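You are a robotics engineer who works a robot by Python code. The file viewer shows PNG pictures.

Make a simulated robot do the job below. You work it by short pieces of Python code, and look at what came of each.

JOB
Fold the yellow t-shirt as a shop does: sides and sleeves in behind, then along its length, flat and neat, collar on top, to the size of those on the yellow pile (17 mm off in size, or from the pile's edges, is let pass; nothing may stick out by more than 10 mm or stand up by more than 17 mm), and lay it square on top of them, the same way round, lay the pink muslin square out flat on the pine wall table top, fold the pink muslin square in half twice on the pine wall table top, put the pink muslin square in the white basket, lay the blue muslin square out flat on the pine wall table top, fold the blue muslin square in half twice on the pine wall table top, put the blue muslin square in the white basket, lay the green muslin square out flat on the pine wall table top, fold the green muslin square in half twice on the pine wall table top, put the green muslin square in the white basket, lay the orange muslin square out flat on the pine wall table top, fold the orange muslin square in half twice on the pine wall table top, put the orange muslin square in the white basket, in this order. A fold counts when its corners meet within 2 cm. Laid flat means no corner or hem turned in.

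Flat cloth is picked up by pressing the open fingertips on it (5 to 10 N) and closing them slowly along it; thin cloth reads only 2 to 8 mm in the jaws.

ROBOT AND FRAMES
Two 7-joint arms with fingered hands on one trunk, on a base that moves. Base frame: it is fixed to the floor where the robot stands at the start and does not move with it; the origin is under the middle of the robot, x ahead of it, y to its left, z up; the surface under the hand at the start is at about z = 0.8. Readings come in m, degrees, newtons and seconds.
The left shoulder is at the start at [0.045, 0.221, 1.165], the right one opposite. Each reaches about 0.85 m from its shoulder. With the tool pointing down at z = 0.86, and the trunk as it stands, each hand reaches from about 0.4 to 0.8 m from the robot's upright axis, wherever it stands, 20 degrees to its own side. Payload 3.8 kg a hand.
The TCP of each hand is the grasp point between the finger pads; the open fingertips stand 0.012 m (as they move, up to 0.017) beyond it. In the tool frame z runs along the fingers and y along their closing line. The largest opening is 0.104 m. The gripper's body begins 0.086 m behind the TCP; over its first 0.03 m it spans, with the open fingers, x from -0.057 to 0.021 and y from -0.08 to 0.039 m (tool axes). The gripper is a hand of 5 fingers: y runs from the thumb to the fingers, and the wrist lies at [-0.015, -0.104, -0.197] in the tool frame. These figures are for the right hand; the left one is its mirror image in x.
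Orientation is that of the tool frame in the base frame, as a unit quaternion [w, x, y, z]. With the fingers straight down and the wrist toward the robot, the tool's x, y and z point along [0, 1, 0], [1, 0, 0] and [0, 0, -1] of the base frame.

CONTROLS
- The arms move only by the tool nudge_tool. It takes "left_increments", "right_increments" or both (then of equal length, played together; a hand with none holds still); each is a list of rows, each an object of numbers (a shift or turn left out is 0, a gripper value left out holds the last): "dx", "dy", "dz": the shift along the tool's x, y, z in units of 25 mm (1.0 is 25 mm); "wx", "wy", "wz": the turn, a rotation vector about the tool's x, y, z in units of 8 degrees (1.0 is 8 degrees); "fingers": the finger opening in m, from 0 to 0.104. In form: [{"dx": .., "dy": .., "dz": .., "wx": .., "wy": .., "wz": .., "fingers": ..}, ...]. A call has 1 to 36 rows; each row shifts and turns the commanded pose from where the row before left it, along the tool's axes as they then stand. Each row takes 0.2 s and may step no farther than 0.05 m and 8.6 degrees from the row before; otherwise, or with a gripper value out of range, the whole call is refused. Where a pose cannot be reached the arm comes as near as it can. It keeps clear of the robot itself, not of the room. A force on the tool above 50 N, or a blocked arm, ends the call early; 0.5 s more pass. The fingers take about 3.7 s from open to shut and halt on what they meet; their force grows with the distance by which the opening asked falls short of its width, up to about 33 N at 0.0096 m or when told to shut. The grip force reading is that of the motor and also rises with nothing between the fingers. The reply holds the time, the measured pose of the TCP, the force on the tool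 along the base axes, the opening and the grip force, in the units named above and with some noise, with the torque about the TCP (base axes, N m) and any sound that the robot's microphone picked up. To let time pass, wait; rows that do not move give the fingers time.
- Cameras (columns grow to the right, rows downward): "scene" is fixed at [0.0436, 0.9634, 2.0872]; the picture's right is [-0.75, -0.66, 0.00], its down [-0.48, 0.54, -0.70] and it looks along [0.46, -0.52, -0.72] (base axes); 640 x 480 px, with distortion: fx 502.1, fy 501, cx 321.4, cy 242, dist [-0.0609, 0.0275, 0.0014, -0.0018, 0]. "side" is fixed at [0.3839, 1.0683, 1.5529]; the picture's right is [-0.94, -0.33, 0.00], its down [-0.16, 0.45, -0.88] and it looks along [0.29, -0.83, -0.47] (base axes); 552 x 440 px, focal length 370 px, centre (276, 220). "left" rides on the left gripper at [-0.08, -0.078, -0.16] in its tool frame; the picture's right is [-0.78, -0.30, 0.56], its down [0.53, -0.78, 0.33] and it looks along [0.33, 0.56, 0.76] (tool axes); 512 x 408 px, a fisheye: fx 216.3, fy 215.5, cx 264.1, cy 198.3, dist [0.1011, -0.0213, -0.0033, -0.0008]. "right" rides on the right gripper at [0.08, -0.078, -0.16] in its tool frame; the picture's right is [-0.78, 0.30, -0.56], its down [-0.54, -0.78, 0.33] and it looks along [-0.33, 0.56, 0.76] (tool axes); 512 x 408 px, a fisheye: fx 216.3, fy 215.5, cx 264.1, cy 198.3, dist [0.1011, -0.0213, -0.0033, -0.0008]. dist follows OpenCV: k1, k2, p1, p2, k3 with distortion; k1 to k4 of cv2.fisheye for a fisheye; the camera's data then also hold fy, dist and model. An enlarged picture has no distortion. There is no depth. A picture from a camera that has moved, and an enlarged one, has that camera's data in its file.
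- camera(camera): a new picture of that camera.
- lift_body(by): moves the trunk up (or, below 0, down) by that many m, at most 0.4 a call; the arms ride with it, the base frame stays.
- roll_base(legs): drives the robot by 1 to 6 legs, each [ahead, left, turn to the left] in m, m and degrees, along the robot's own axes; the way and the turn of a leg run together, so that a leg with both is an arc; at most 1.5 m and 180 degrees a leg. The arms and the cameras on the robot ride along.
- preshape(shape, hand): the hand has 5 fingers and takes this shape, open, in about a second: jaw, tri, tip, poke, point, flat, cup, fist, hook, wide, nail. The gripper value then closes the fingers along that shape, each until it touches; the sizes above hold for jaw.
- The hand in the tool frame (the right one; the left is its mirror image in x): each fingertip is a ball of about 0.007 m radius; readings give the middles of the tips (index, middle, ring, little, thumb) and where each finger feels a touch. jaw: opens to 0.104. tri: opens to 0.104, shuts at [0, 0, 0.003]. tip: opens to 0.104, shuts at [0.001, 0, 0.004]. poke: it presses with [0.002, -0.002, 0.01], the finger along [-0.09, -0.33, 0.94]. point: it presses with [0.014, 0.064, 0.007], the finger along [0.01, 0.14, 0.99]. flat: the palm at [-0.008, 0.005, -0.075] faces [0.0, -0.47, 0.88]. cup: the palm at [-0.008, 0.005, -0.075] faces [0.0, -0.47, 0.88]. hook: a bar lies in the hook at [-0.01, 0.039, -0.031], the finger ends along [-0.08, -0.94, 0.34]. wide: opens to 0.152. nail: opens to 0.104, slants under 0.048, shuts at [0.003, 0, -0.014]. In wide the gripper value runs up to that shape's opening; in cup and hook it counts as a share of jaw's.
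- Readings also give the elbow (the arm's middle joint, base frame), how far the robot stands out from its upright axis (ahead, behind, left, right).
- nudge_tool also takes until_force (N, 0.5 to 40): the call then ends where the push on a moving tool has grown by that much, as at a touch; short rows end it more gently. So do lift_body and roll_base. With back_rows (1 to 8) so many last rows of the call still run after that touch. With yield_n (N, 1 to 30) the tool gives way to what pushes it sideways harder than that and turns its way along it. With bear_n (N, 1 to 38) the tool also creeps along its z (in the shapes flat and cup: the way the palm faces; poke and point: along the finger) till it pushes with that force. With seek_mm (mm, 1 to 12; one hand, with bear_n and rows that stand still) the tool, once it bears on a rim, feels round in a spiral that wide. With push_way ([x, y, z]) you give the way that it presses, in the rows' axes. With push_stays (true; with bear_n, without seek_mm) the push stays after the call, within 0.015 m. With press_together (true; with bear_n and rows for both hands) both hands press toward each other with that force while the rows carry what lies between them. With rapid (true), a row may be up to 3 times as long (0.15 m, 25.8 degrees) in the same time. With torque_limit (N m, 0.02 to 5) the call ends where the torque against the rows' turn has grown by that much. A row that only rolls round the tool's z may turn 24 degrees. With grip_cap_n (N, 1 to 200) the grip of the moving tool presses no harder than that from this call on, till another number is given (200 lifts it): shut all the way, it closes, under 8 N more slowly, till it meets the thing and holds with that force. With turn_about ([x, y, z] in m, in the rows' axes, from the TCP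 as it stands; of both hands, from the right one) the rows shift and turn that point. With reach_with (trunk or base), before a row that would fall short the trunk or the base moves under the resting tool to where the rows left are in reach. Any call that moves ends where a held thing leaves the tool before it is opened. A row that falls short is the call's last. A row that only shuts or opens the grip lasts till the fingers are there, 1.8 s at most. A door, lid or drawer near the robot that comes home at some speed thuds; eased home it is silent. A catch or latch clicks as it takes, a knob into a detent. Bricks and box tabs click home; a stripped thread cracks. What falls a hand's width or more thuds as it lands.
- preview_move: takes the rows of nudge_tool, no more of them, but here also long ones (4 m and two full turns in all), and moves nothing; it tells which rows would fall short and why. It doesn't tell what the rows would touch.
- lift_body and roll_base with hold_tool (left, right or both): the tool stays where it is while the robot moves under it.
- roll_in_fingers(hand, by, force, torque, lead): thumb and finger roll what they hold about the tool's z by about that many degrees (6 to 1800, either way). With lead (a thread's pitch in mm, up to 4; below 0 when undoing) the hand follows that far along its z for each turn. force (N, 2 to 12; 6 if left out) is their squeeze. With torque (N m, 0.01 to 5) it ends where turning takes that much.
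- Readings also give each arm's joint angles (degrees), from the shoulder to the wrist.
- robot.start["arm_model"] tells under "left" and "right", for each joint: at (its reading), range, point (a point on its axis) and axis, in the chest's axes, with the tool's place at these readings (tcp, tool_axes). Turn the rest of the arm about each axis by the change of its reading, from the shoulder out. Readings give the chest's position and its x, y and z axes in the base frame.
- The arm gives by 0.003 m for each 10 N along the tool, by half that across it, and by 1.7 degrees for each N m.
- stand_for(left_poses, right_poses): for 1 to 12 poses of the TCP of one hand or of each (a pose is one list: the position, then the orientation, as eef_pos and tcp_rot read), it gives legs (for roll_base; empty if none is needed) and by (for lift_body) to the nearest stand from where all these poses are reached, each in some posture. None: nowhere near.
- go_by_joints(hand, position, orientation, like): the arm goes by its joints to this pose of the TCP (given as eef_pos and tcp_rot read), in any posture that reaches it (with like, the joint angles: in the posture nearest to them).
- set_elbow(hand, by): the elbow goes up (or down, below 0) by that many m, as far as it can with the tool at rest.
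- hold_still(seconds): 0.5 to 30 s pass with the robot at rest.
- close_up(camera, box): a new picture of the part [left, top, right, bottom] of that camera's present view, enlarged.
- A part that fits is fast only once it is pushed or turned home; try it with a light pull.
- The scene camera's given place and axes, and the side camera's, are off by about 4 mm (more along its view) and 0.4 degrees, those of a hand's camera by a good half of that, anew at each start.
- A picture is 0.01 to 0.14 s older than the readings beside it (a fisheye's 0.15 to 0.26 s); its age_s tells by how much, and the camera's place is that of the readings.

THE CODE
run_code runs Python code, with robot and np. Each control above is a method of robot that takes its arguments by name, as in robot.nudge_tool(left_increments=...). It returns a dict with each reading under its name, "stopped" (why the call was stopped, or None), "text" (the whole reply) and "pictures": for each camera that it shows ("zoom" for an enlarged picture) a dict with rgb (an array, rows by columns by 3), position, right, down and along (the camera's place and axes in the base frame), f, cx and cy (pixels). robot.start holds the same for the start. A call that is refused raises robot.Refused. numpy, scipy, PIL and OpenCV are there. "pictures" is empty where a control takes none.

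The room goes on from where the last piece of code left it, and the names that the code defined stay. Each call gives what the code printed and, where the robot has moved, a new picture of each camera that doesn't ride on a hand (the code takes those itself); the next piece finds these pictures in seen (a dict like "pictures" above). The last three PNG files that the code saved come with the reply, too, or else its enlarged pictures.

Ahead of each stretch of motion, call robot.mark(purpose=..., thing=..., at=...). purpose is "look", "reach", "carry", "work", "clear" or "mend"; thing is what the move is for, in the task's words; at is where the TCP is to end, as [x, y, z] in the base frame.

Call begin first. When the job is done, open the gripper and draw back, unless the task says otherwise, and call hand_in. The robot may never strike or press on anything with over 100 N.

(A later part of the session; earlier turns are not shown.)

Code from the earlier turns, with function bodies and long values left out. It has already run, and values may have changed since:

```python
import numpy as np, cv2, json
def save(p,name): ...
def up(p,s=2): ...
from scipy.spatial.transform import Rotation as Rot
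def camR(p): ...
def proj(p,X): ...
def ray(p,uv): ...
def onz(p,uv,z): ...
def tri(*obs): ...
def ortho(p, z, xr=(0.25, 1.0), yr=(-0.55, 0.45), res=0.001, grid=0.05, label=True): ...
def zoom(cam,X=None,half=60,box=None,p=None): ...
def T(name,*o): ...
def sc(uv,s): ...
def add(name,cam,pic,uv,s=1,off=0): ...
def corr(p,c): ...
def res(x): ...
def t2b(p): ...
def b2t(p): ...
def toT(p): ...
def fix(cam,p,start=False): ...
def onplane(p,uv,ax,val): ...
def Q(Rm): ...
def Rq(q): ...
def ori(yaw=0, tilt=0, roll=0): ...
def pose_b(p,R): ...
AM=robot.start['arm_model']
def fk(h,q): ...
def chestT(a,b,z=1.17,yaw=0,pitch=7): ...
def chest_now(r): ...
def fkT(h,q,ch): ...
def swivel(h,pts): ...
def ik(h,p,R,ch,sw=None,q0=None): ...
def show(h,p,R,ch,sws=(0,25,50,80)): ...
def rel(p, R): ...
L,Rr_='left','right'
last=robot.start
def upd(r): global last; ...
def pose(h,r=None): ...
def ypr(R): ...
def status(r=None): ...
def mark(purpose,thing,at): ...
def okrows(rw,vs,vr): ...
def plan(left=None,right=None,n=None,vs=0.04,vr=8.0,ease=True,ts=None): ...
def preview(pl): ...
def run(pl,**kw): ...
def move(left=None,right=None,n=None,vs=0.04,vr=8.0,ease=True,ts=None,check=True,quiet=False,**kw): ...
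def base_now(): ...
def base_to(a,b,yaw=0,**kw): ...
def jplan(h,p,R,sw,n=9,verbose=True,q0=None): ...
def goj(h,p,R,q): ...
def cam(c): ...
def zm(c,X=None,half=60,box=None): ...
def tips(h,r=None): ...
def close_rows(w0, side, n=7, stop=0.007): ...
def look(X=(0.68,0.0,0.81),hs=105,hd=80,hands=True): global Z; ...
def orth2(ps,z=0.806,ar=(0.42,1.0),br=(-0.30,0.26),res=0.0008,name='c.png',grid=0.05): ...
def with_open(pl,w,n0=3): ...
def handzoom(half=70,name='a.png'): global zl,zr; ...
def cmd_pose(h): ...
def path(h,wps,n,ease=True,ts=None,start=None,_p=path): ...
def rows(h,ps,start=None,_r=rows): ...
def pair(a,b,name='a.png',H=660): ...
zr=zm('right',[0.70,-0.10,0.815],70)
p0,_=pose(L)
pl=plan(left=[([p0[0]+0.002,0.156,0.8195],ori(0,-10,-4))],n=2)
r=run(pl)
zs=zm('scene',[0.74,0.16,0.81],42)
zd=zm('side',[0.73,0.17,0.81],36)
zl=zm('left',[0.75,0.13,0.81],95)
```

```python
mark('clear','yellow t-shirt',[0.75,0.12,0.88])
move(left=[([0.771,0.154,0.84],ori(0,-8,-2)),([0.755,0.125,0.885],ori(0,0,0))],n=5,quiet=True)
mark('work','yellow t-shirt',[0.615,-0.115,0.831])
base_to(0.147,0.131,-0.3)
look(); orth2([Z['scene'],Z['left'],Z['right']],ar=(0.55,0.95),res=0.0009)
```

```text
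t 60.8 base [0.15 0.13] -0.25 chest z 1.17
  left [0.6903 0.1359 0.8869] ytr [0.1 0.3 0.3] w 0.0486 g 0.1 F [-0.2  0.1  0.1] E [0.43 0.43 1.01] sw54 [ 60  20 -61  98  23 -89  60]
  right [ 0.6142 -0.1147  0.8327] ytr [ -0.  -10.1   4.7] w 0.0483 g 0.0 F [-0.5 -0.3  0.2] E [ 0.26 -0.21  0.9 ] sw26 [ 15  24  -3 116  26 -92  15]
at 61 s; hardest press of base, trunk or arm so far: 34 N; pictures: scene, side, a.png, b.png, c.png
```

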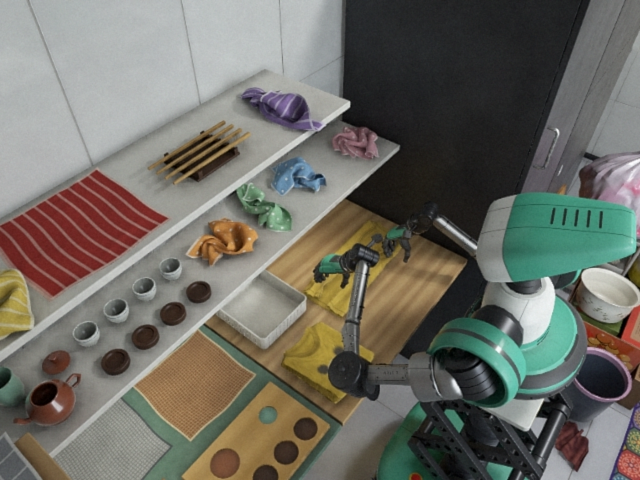

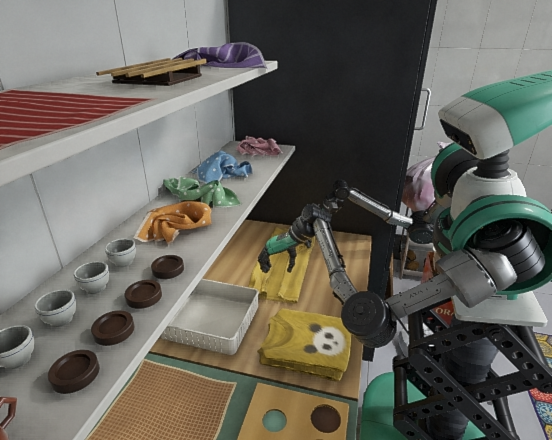

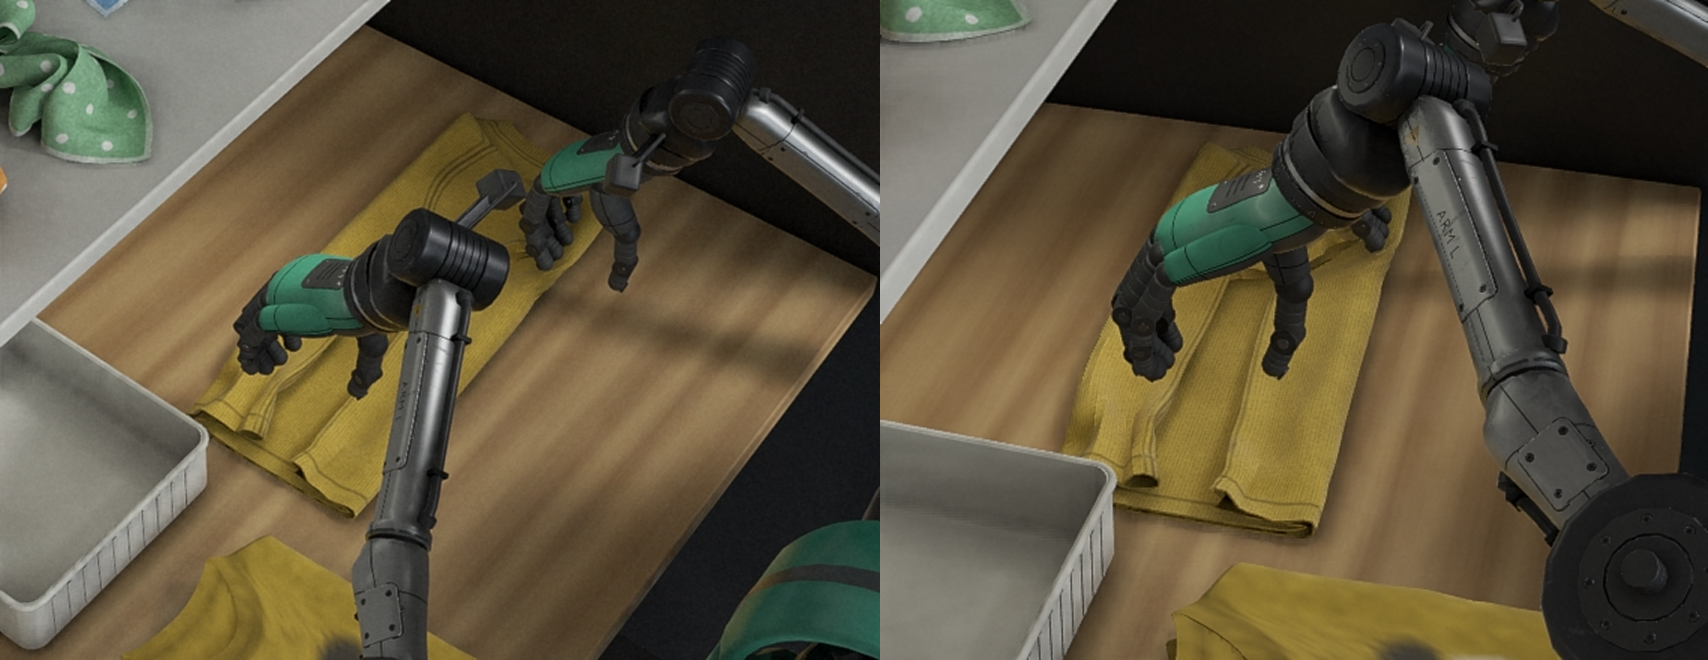

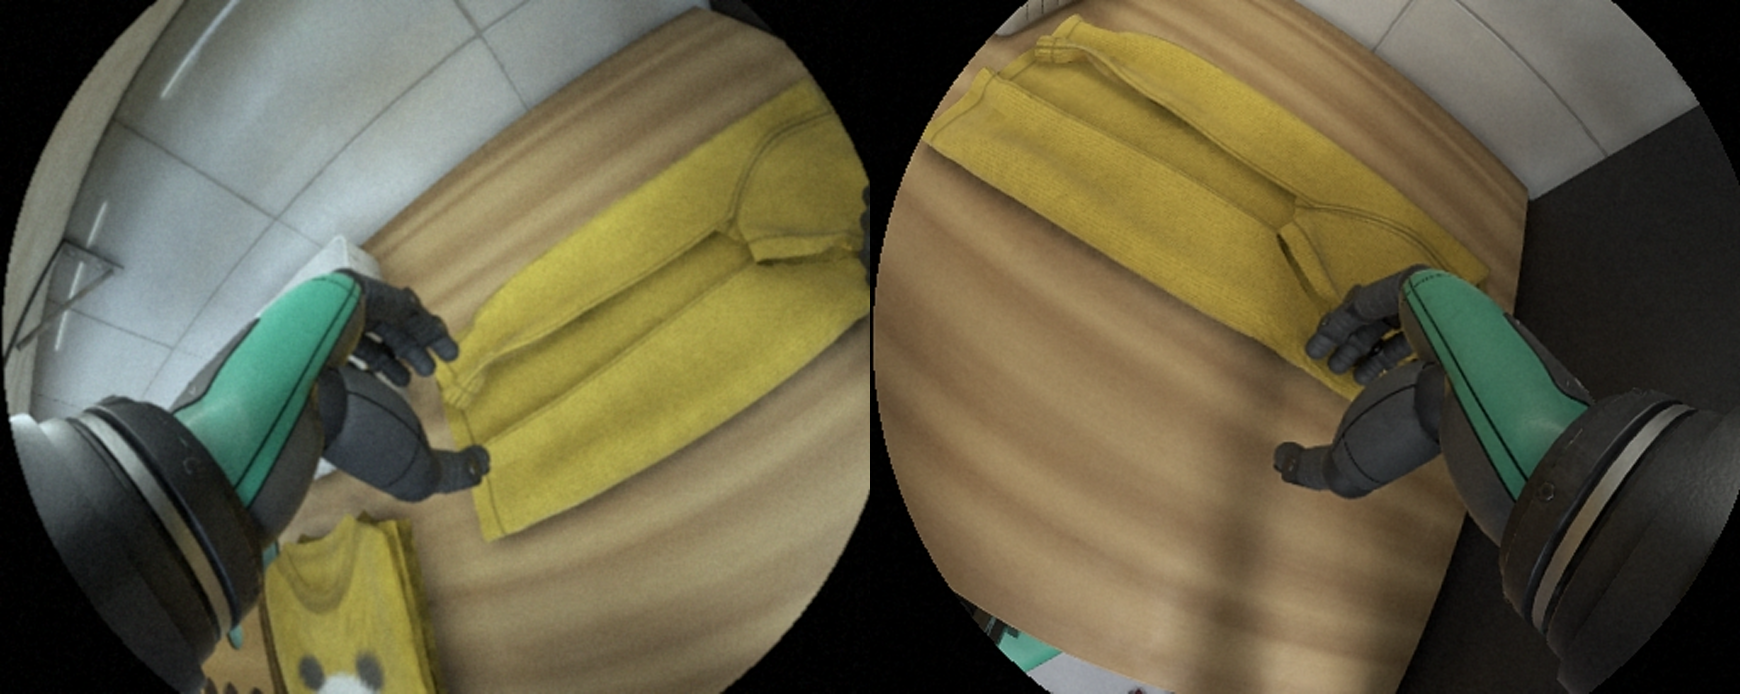

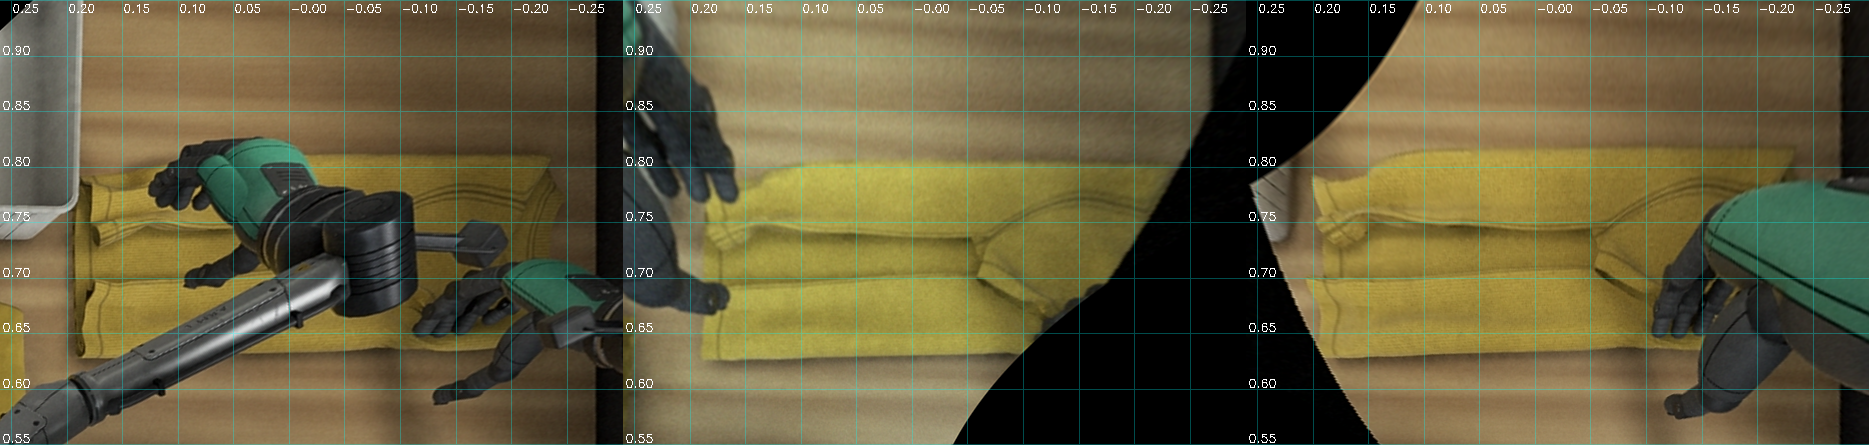

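```python
def ikmin(h,p,R,ch,q0,it=12):
    q=np.array(q0,float); rg=np.array(AM[h]['range']); pc=ch[1].T@(p-ch[0]); Rc=ch[1].T@R
    for _ in range(it):
        pp,RR,pts,ax=fk(h,q); e=np.r_[pc-pp,0.3*Rot.from_matrix(Rc@RR.T).as_rotvec()]
        if np.linalg.norm(e)<2e-4: break
        J=np.vstack([np.cross(ax,pp-pts).T,0.3*ax.T])
        free=np.ones(7,bool)
        for k in range(3):
            Jf=J*free; dq=np.degrees(Jf.T@np.linalg.solve(Jf@Jf.T+1e-4*np.eye(6),e))
            bad=((q+dq<rg[:,0])|(q+dq>rg[:,1]))&free
            if not bad.any(): break
            free&=~bad
        q=np.clip(q+dq*min(1,15/max(1e-9,np.abs(dq).max())),rg[:,0],rg[:,1])
    pp,RR,_,_=fk(h,q)
    return q,np.linalg.norm(np.r_[pc-pp,0.3*Rot.from_matrix(Rc@RR.T).as_rotvec()])
def spheres(h,q,ch):
    p,R,pts=fkT(h,q,ch); m=1 if h=='right' else -1; S_=[]
    S_.append(('elbow',pts[3],0.076))
    for t in(0.3,0.5,0.7,0.85): S_.append(('fore',pts[3]+(pts[5]-pts[3])*t,0.042 if t<0.4 else 0.032))
    S_.append(('upper',(pts[1]+pts[3])/2,0.055)); S_.append(('wrist',pts[5],0.048)); S_.append(('flange',pts[5]+(pts[6]-pts[5])*1.4,0.045))
    S_.append(('cam',p+R@np.array([0.08*m,-0.078,-0.16]),0.025))
    S_.append(('palm',p+R@np.array([-0.017*m,0.0,-0.1]),0.04)); S_.append(('knuck',p+R@np.array([-0.035*m,0.025,-0.05]),0.025))
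    return S_
BOX={'fridge':([0.339,-1.0,0],[1.0,-0.295,1.7]),'shelf':([0.745,-0.28,1.112],[1.01,1.5,1.141]),'shelf2':([0.715,0.05,1.435],[1.01,1.5,1.465]),
     'table':([0.426,-0.28,0.76],[1.01,1.5,0.80]),'basket':([0.733,0.218,0.8],[0.945,0.424,0.861]),'pile':([0.457,0.253,0.8],[0.68,0.432,0.836]),'wall':([1.003,-1,0],[1.2,2,3])}
def clear(Ss):
    out={}
    for n,c,rad in Ss:
        for k,(lo,hi) in BOX.items():
            d=np.linalg.norm(np.maximum(np.maximum(np.array(lo)-c,c-np.array(hi)),0))-rad
            if k not in out or d<out[k][0]: out[k]=(round(float(d),3),n)
    return out
def simulate(PS,ch=None,q0=None,verbose=True,thr=0.035):
    ch=ch or chest_now(last); q={h:np.array((q0 or {}).get(h,last[h+'_joint angles']),float) for h in(L,Rr_)}
    n=len(next(iter(PS.values()))); worst={}; err={h:0 for h in PS}; aa=(9,)
    for i in range(n):
        Sp={}
        for h in(L,Rr_):
            if h in PS:
                q[h],e=ikmin(h,PS[h][i][0],PS[h][i][1],ch,q[h]); err[h]=max(err[h],round(float(e),4))
            Sp[h]=spheres(h,q[h],ch)
            for k,v in clear(Sp[h]).items():
                if (h,k) not in worst or v[0]<worst[(h,k)][0]: worst[(h,k)]=v+(i,)
        for n1,c1,r1 in Sp[L]:
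            for n2,c2,r2 in Sp[Rr_]:
                d=round(float(np.linalg.norm(c1-c2)-r1-r2),3)
                if d<aa[0]: aa=(d,n1,n2,i)
    if verbose:
        print('err',err,'arm-arm',aa,{k:v for k,v in worst.items() if v[0]<thr})
        for h in PS: print('  ',h,q[h].round(0),'sw%.0f'%swivel(h,fkT(h,q[h],ch)[2]),'E',fkT(h,q[h],ch)[2][3].round(2))
    return err,aa,worst,q
def chestB(a,b,yaw,z=1.17):
    c=chestT(0,0,z,yaw); return np.array([a,b,z])+np.array([0.003*np.cos(np.radians(yaw)),0,0]),c[1]
C0=np.array([0.718,-0.03]); C1=np.array([0.672,0.04]); A0=91.6
def turn_poses(us,sL=0.12,sR=-0.14,z=0.818,C1=C1):
    PS={L:[],Rr_:[]}
    for u in us:
        ang=A0*(1-u); c=C0+(C1-C0)*np.array([u,u**2]); d=np.array([np.cos(np.radians(ang)),np.sin(np.radians(ang))])
        for h,s in((L,sL),(Rr_,sR)): PS[h].append((np.r_[c+s*d,z],ori(ang-90,0.6),None))
    return PS
PS=turn_poses(np.linspace(0,1,13))
for base in[(0.15,0.13,0),(0.17,0.16,-10),(0.18,0.17,-20),(0.17,0.2,-25),(0.17,0.15,-25)]:
    print(base); simulate(PS,chestB(*base))
```

```text
(0.15, 0.13, 0)
err {'left': 0.0348, 'right': 0.0297} arm-arm (0.025, 'cam', 'cam', 11) {('right', 'fridge'): (0.015, 'elbow', 0), ('right', 'table'): (0.026, 'knuck', 12)}
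   left [ 79. -12. -59.  14.  89. -64. -77.] sw54 E [0.46 0.27 1.09]
   right [   3.  -23.  -25.  108.  -65. -113.   89.] sw-25 E [0.2  0.03 0.9 ]
(0.17, 0.16, -10)
err {'left': 0.0002, 'right': 0.029} arm-arm (0.05, 'cam', 'cam', 0) {('right', 'table'): (0.026, 'knuck', 12)}
   left [ 76.  -1. -58.  24.  87. -66. -69.] sw54 E [0.52 0.29 1.07]
   right [   4.  -17.  -34.  108.  -59. -115.   88.] sw-18 E [0.2  0.03 0.89]
(0.18, 0.17, -20)
err {'left': 0, 'right': 0.0283} arm-arm (0.05, 'cam', 'cam', 0) {('right', 'table'): (0.027, 'knuck', 12)}
   left [ 67.  23. -60.  56.  87. -62. -52.] sw61 E [0.56 0.36 1.04]
   right [   6.  -18.  -40.  103.  -57. -114.   87.] sw-15 E [0.2  0.04 0.89]
(0.17, 0.2, -25)
err {'left': 0, 'right': 0.028} arm-arm (0.05, 'cam', 'cam', 0) {('right', 'table'): (0.027, 'knuck', 12)}
   left [ 67.  25. -58.  55.  86. -62. -50.] sw61 E [0.57 0.37 1.04]
   right [   9.  -18.  -40.  100.  -55. -111.   84.] sw-14 E [0.19 0.07 0.9 ]
(0.17, 0.15, -25)
err {'left': 0, 'right': 0.0283} arm-arm (0.05, 'cam', 'cam', 0) {('right', 'table'): (0.027, 'knuck', 12)}
   left [ 64.  34. -57.  63.  88. -62. -51.] sw64 E [0.56 0.37 1.04]
   right [   9.  -22.  -45.   95.  -56. -113.   89.] sw-15 E [0.2  0.04 0.9 ]
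at 61 s; hardest press of base, trunk or arm so far: 34 N; pictures: none, as the robot has not moved
```

```python
def turn_poses(us,sL=0.12,sR=-0.12,z=0.818,C1=C1,oL=0,oR=35):
    PS={L:[],Rr_:[]}
    for u in us:
        ang=A0*(1-u); c=C0+(C1-C0)*np.array([u,u**2]); d=np.array([np.cos(np.radians(ang)),np.sin(np.radians(ang))])
        for h,s,o in((L,sL,oL),(Rr_,sR,oR)): PS[h].append((np.r_[c+s*d,z],ori(ang-90+o,0.6),None))
    return PS
def with_approach(PS,ch,n=8):
    out={}
    for h in PS:
        p,R,_=fkT(h,last[h+'_joint angles'],ch)
        out[h]=path(h,[(PS[h][0][0],PS[h][0][1])],n,start=(p,R))+PS[h]
    return out
for oR,oL in((30,0),(40,20)):
  for base in[(0.15,0.13,0),(0.17,0.16,-10),(0.17,0.18,-15),(0.16,0.19,-22)]:
    print(oR,oL,base); ch=chestB(*base); simulate(with_approach(turn_poses(np.linspace(0,1,13),oR=oR,oL=oL),ch),ch)
```

```text
30 0 (0.15, 0.13, 0)
err {'left': 0.0348, 'right': 0} arm-arm (0.039, 'elbow', 'wrist', 20) {('right', 'fridge'): (-0.004, 'elbow', 7)}
   left [ 79. -12. -59.  14.  89. -64. -77.] sw54 E [0.46 0.27 1.09]
   right [   9.   -9.  -33.  113.  -49. -112.   71.] sw-7 E [ 0.23 -0.03  0.88]
30 0 (0.17, 0.16, -10)
err {'left': 0.0002, 'right': 0} arm-arm (0.058, 'elbow', 'wrist', 20) {('right', 'fridge'): (0.024, 'elbow', 7)}
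   left [ 76.  -1. -58.  24.  87. -66. -69.] sw54 E [0.52 0.29 1.07]
   right [   9.   -9.  -38.  112.  -47. -110.   68.] sw-6 E [ 0.22 -0.01  0.88]
30 0 (0.17, 0.18, -15)
err {'left': 0.0001, 'right': 0} arm-arm (0.064, 'cam', 'cam', 2) {('right', 'fridge'): (0.028, 'wrist', 7)}
   left [ 72.   8. -58.  36.  86. -64. -61.] sw56 E [0.54 0.33 1.06]
   right [  11.   -8.  -40.  111.  -44. -109.   66.] sw-4 E [0.21 0.   0.88]
30 0 (0.16, 0.19, -22)
err {'left': 0.0001, 'right': 0.0001} arm-arm (0.061, 'cam', 'cam', 2) {('right', 'fridge'): (0.018, 'knuck', 0)}
   left [ 69.  19. -57.  46.  86. -63. -56.] sw59 E [0.55 0.35 1.05]
   right [  16.  -10.  -43.  104.  -41. -107.   66.] sw-2 E [0.2  0.01 0.89]
40 20 (0.15, 0.13, 0)
err {'left': 0.0119, 'right': 0} arm-arm (0.044, 'fore', 'cam', 20) {('right', 'fridge'): (-0.01, 'elbow', 7)}
   left [ 75. -10. -56.  22.  77. -57. -53.] sw49 E [0.46 0.28 1.07]
   right [   7.   -6.  -33.  117.  -46. -108.   64.] sw-6 E [ 0.22 -0.04  0.88]
40 20 (0.17, 0.16, -10)
err {'left': 0.0001, 'right': 0} arm-arm (0.067, 'cam', 'cam', 1) {('right', 'fridge'): (0.015, 'wrist', 7)}
   left [ 69.  10. -61.  50.  74. -56. -33.] sw57 E [0.51 0.35 1.04]
   right [   7.   -6.  -39.  116.  -43. -105.   61.] sw-5 E [ 0.2  -0.02  0.88]
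40 20 (0.17, 0.18, -15)
err {'left': 0.0002, 'right': 0} arm-arm (0.066, 'cam', 'cam', 1) {('right', 'fridge'): (0.015, 'wrist', 7)}
   left [ 67.  16. -61.  56.  72. -55. -28.] sw59 E [0.53 0.37 1.04]
   right [   9.   -5.  -40.  115.  -40. -104.   59.] sw-3 E [ 0.2  -0.01  0.88]
40 20 (0.16, 0.19, -22)
err {'left': 0.0002, 'right': 0.0001} arm-arm (0.063, 'cam', 'cam', 2) {('right', 'fridge'): (0.015, 'wrist', 7)}
   left [ 65.  25. -59.  62.  72. -54. -24.] sw61 E [0.54 0.38 1.03]
   right [  15.   -7.  -43.  108.  -36. -102.   59.] sw0 E [ 0.19 -0.    0.88]
at 61 s; hardest press of base, trunk or arm so far: 34 N; pictures: none, as the robot has not moved
```

```python
mark('reach','yellow t-shirt',[0.721,-0.15,0.83])
move(right=[([0.612,-0.112,0.85],ori(0,-8,3),0.06),([0.63,-0.09,0.875],ori(12,-3,0),0.075)],left=[([0.695,0.14,0.885],ori(8,0,0),0.06),([0.70,0.15,0.88],ori(18,0,0),0.075)],n=5,quiet=True)
base_to(0.16,0.17,-12)
def turn_poses(us,zL=0.818,zR=0.822,sL=0.12,sR=-0.12,oL=15,oR=32):
    PS={L:[],Rr_:[]}
    for u in us:
        ang=A0*(1-u); c=C0+(C1-C0)*np.array([u,u**2]); d=np.array([np.cos(np.radians(ang)),np.sin(np.radians(ang))])
        for h,s,o,z,t in((L,sL,oL,zL,0.6),(Rr_,sR,oR,zR,2.0)): PS[h].append((np.r_[c+s*d,z],ori(ang-90+o,t),None))
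    return PS
PS=turn_poses(np.linspace(0,1,13))
PA={h:path(h,[(PS[h][0][0]+[0,0,0.025],PS[h][0][1],0.10)],8)+PS[h] for h in PS}
simulate(PA); print(preview({h+'_increments':rows(h,PA[h]) for h in PA}))
look(); orth2([Z['scene'],Z['left'],Z['right']],ar=(0.55,0.95),res=0.0009)
```

```text
t 64.1 base [0.159 0.169] -12.25 chest z 1.17
  left [0.7033 0.0746 0.8787] ytr [ 6.  -0.6  0.1] w 0.0763 g 0.0 F [-0.1  0.1  0. ] E [0.49 0.38 1.  ] sw51 [ 59  16 -60  93  17 -98  72]
  right [ 0.585  -0.1456  0.8738] ytr [-0.1 -3.1 -0. ] w 0.0759 g 0.1 F [-0.3  0.   0.1] E [ 0.21 -0.19  0.91] sw27 [ 19  26  -7 120  27 -91   8]
err {'left': 0.0001, 'right': 0} arm-arm (0.068, 'fore', 'cam', 20) {('right', 'fridge'): (0.023, 'wrist', 7)}
   left [ 70.   9. -59.  43.  78. -57. -43.] sw56 E [0.51 0.34 1.05]
   right [  11.   -9.  -39.  111.  -46. -108.   66.] sw-5 E [ 0.21 -0.    0.88]
every row is in reach
at 64 s; hardest press of base, trunk or arm so far: 34 N; pictures: scene, side, a.png, b.png, c.png
```

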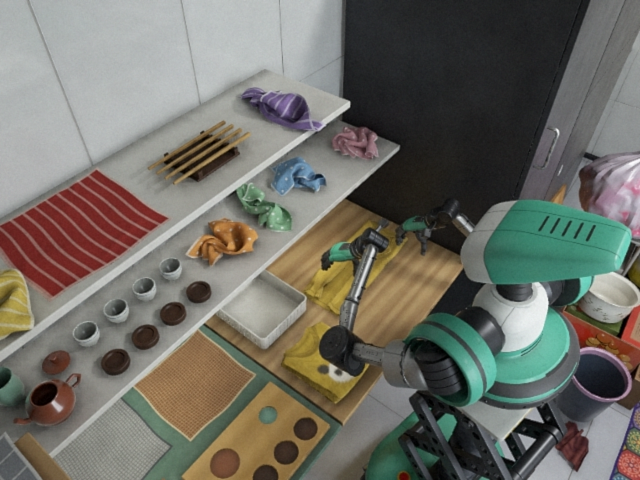

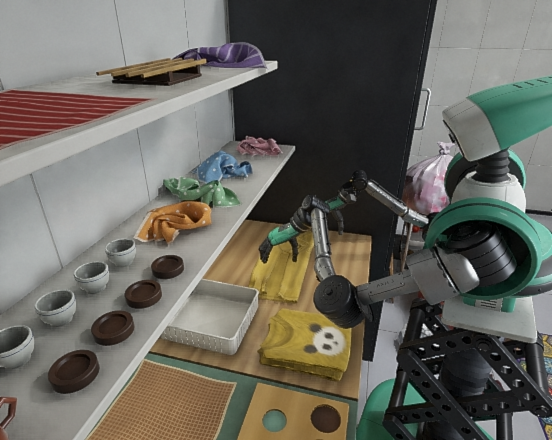

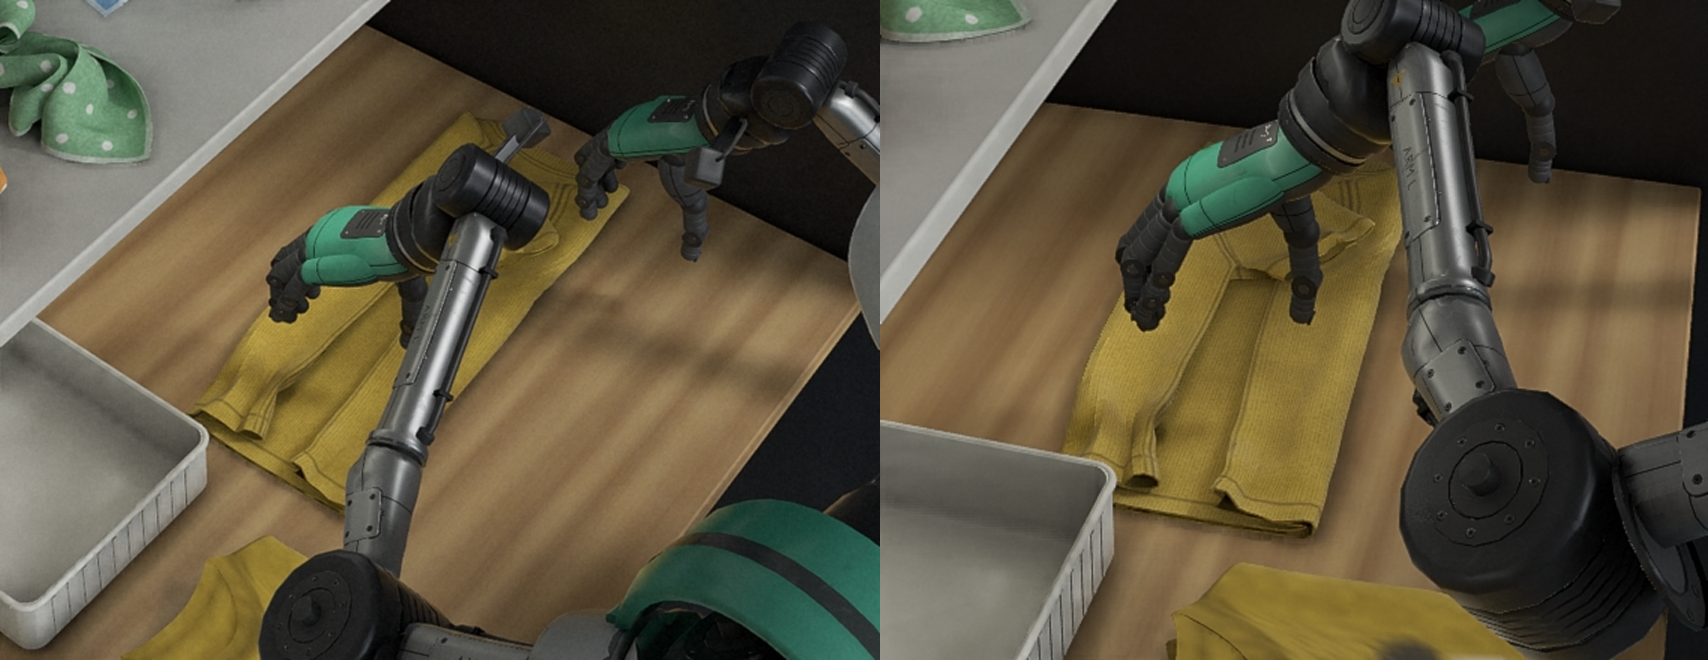

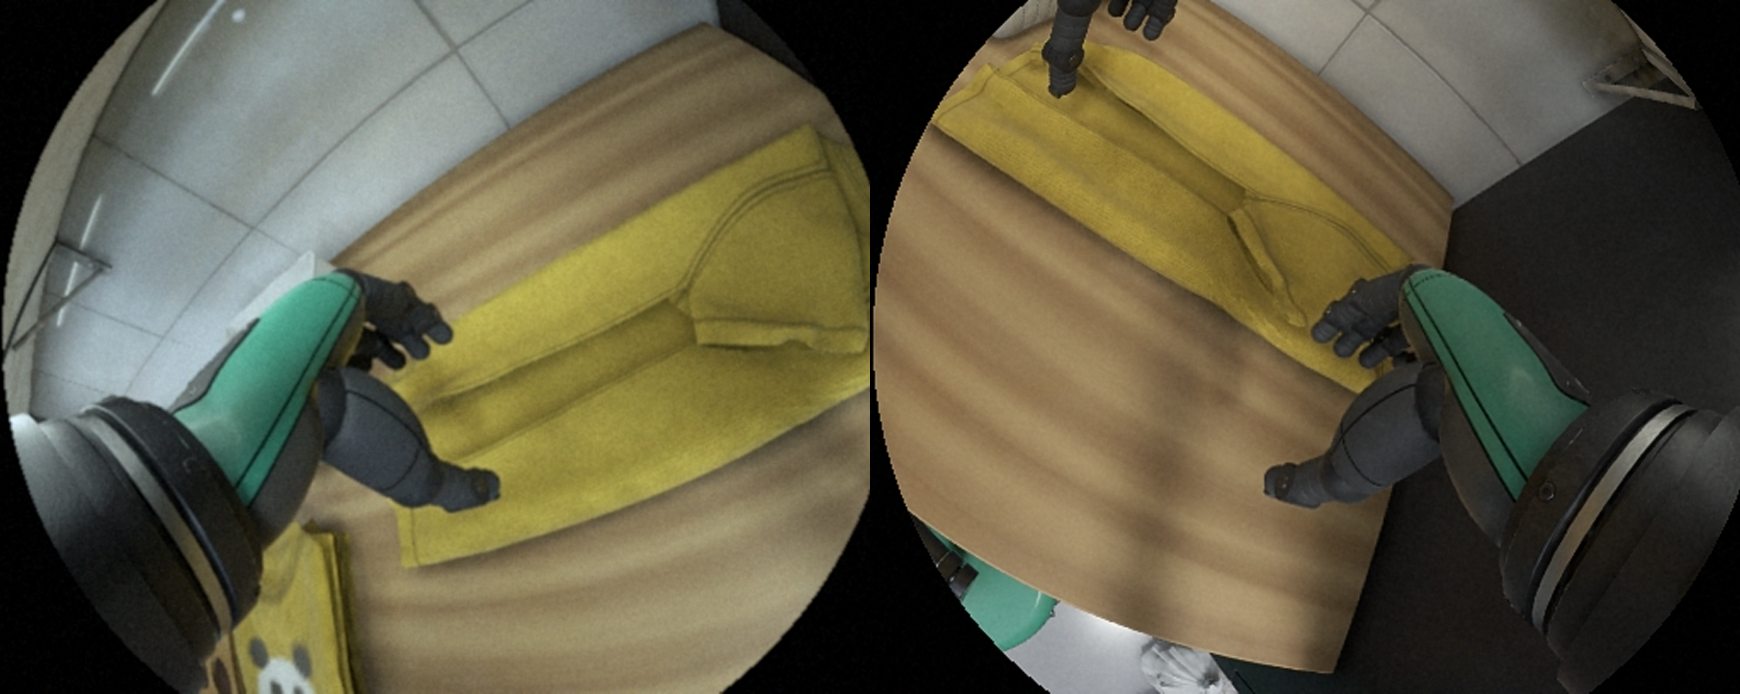

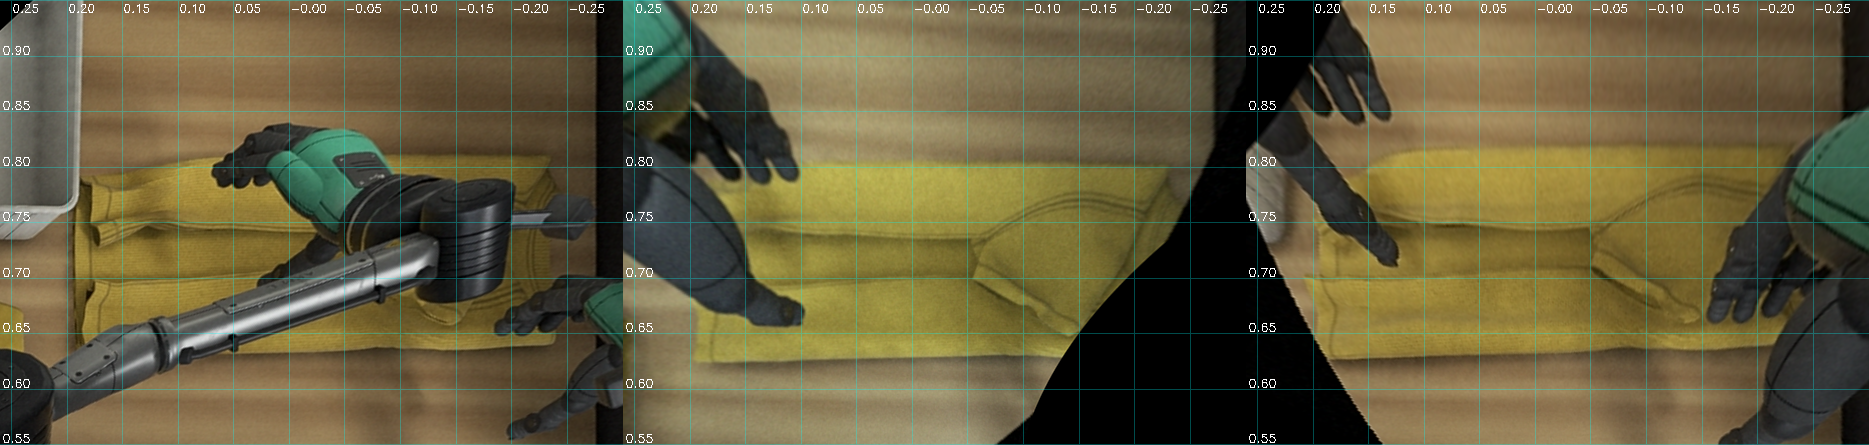

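```python
move(left=[(PS[L][0][0]+[0,0,0.03],PS[L][0][1],0.10),(PS[L][0][0]+[0,0,0.001],PS[L][0][1],0.10)],right=[(PS[Rr_][0][0]+[0,0,0.03],PS[Rr_][0][1],0.10),(PS[Rr_][0][0]+[0,0,0.003],PS[Rr_][0][1],0.10)],n=10,quiet=True)
r=run({'left_increments':[{}]*5,'right_increments':[{}]*5},bear_n=3); status(); print(r['left_ft_torque'],r['right_ft_torque'])
def turn_rows(u0,u1,n):
    us=u0+(u1-u0)*np.arange(0,n+1)/n
    P=turn_poses(us)
    return {h+'_increments':rows(h,P[h][1:],start=P[h][0][:2]) for h in P}
mark('work','yellow t-shirt',[0.552,0.04,0.82])
r=run(turn_rows(0,0.17,5),bear_n=3); status()
look(); orth2([Z['scene'],Z['left'],Z['right']],ar=(0.5,0.95),res=0.0009)
```

```text
t 68.1 base [0.159 0.169] -12.25 chest z 1.17
  left [0.7147 0.0899 0.8133] ytr [16.7  0.6 -0.1] w 0.0959 g 0.0 F [-0.2  0.1  0.8] E [0.47 0.37 0.98] sw50 [ 54  14 -62  86  10 -95  82]
  right [ 0.7218 -0.1504  0.8197] ytr [33.3  1.8 -0.1] w 0.0963 g 0.0 F [-0.3 -0.1  0.5] E [ 0.31 -0.19  0.96] sw26 [ 43  20 -15  73  49 -73 -38]
[0.01, -0.02, 0.01] [-0.01, -0.03, 0.0]
t 69.6 base [0.159 0.169] -12.25 chest z 1.17
  left [0.7389 0.0883 0.8118] ytr [ 0.9  0.8 -0.2] w 0.0934 g 0.1 F [-0.9 -0.   2.8] E [0.48 0.39 0.99] sw53 [ 56  18 -61  85  15 -82  68]
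  right [ 0.681  -0.1447  0.8161] ytr [17.9  2.1  0.3] w 0.0955 g 0.0 F [ 0.4 -0.1  2. ] E [ 0.26 -0.19  0.93] sw26 [ 30  22 -12  92  38 -72 -17]
at 70 s; hardest press of base, trunk or arm so far: 34 N; pictures: scene, side, a.png, b.png, c.png
```

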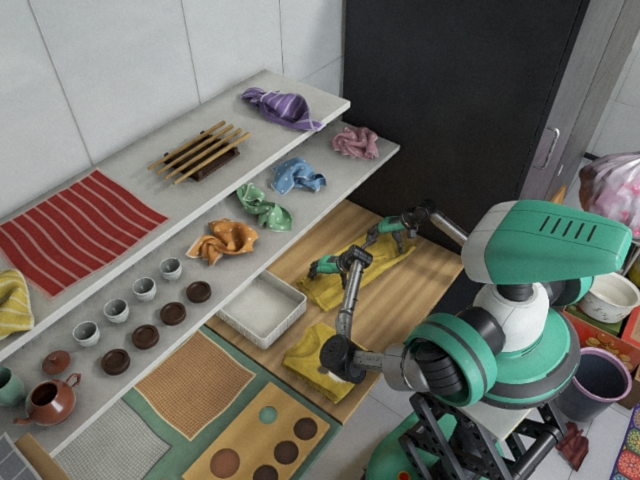

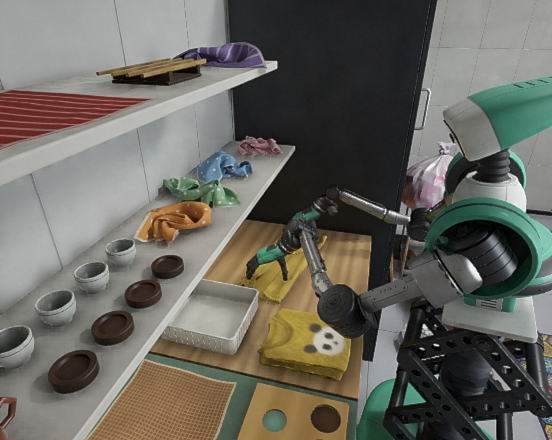

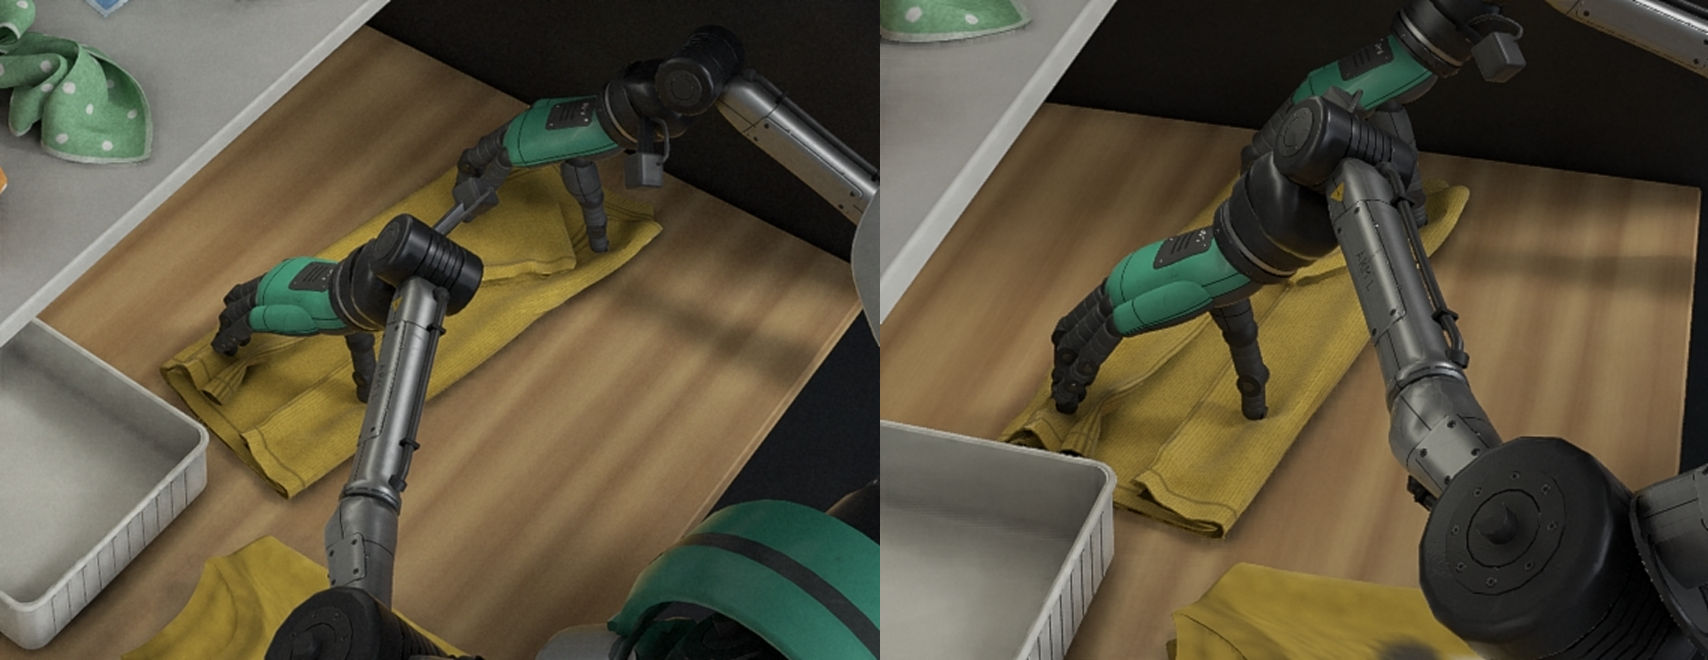

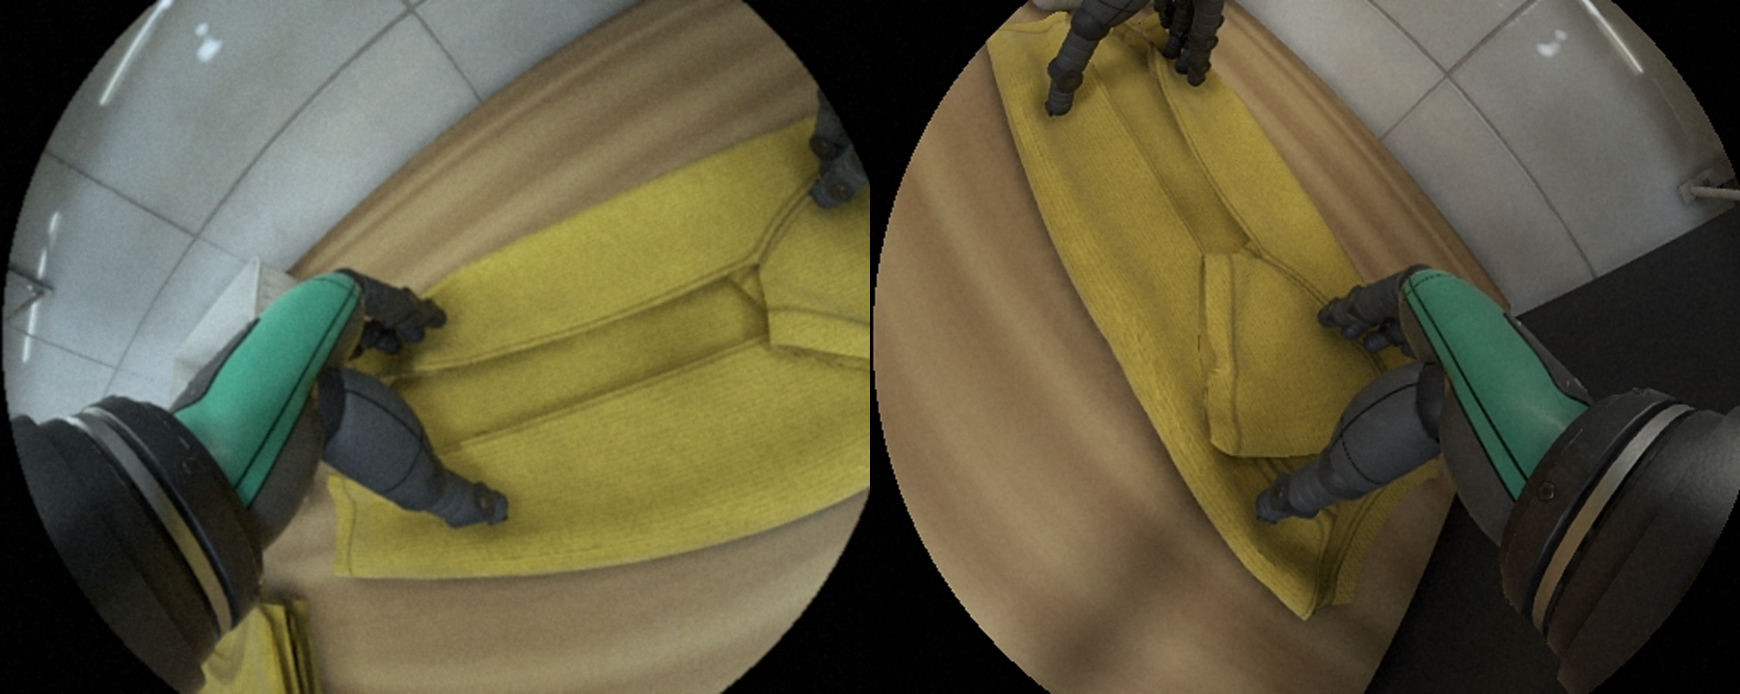

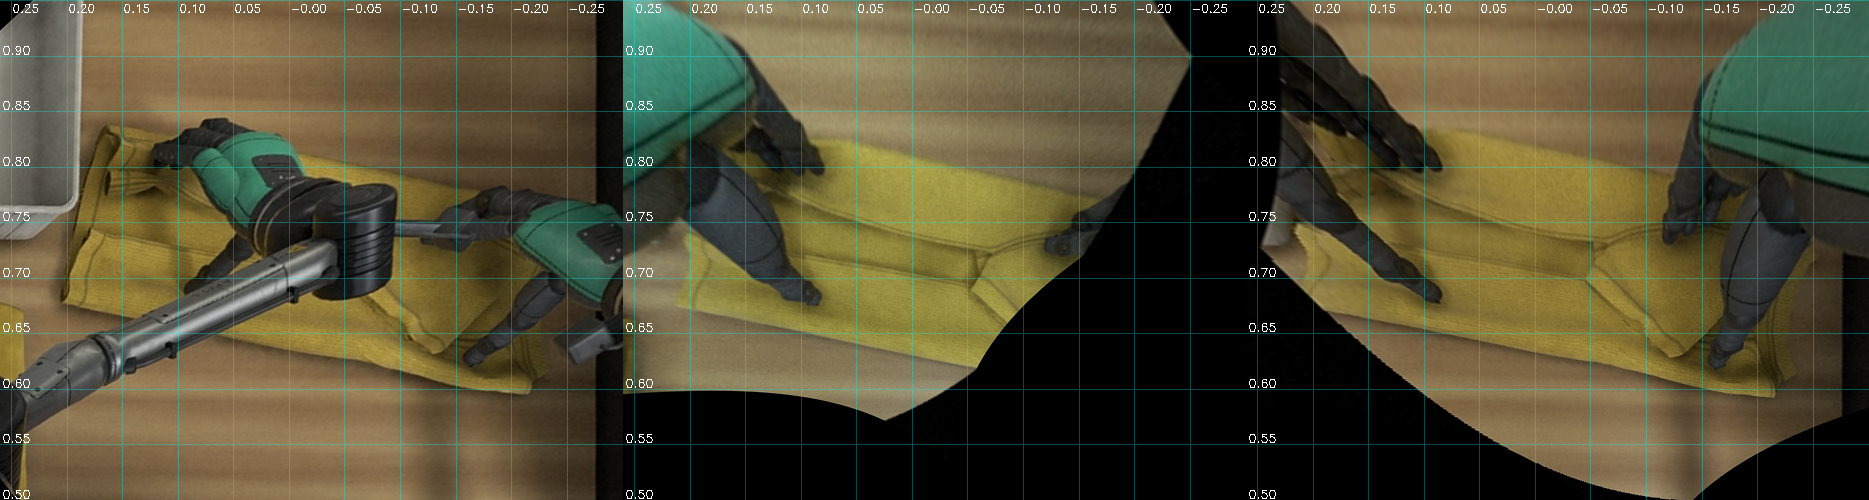

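```python
def mk(p,pts,s=1,col=(255,0,0)):
    im=np.ascontiguousarray(up(p,s))
    for X in pts:
        u,v=(proj(p,np.array(X))+0.5)*s; cv2.circle(im,(int(u),int(v)),4,col,-1)
    return im
zr=zm('right',[0.63,-0.16,0.81],80); zs=zm('scene',[0.64,-0.16,0.81],45); pair(zr,zs,'a.png',760)
print(tips(Rr_),tips(L))
save(np.hstack([ortho(Z['right'],0.808,(0.56,0.8),(-0.27,-0.02),0.0004,0.02),ortho(zs,0.808,(0.56,0.8),(-0.27,-0.02),0.0004,0.02)]),'b.png')
```

```text
[[ 0.7331 -0.1215  0.8144]
 [ 0.7389 -0.1369  0.8151]
 [ 0.7437 -0.1545  0.8186]
 [ 0.7468 -0.1685  0.8369]
 [ 0.6254 -0.1624  0.8114]] [[0.7967 0.0832 0.8092]
 [0.7962 0.0998 0.8092]
 [0.796  0.1171 0.8118]
 [0.7939 0.1321 0.8314]
 [0.6824 0.0869 0.8095]]
at 70 s; hardest press of base, trunk or arm so far: 34 N; pictures: a.png, b.png
```

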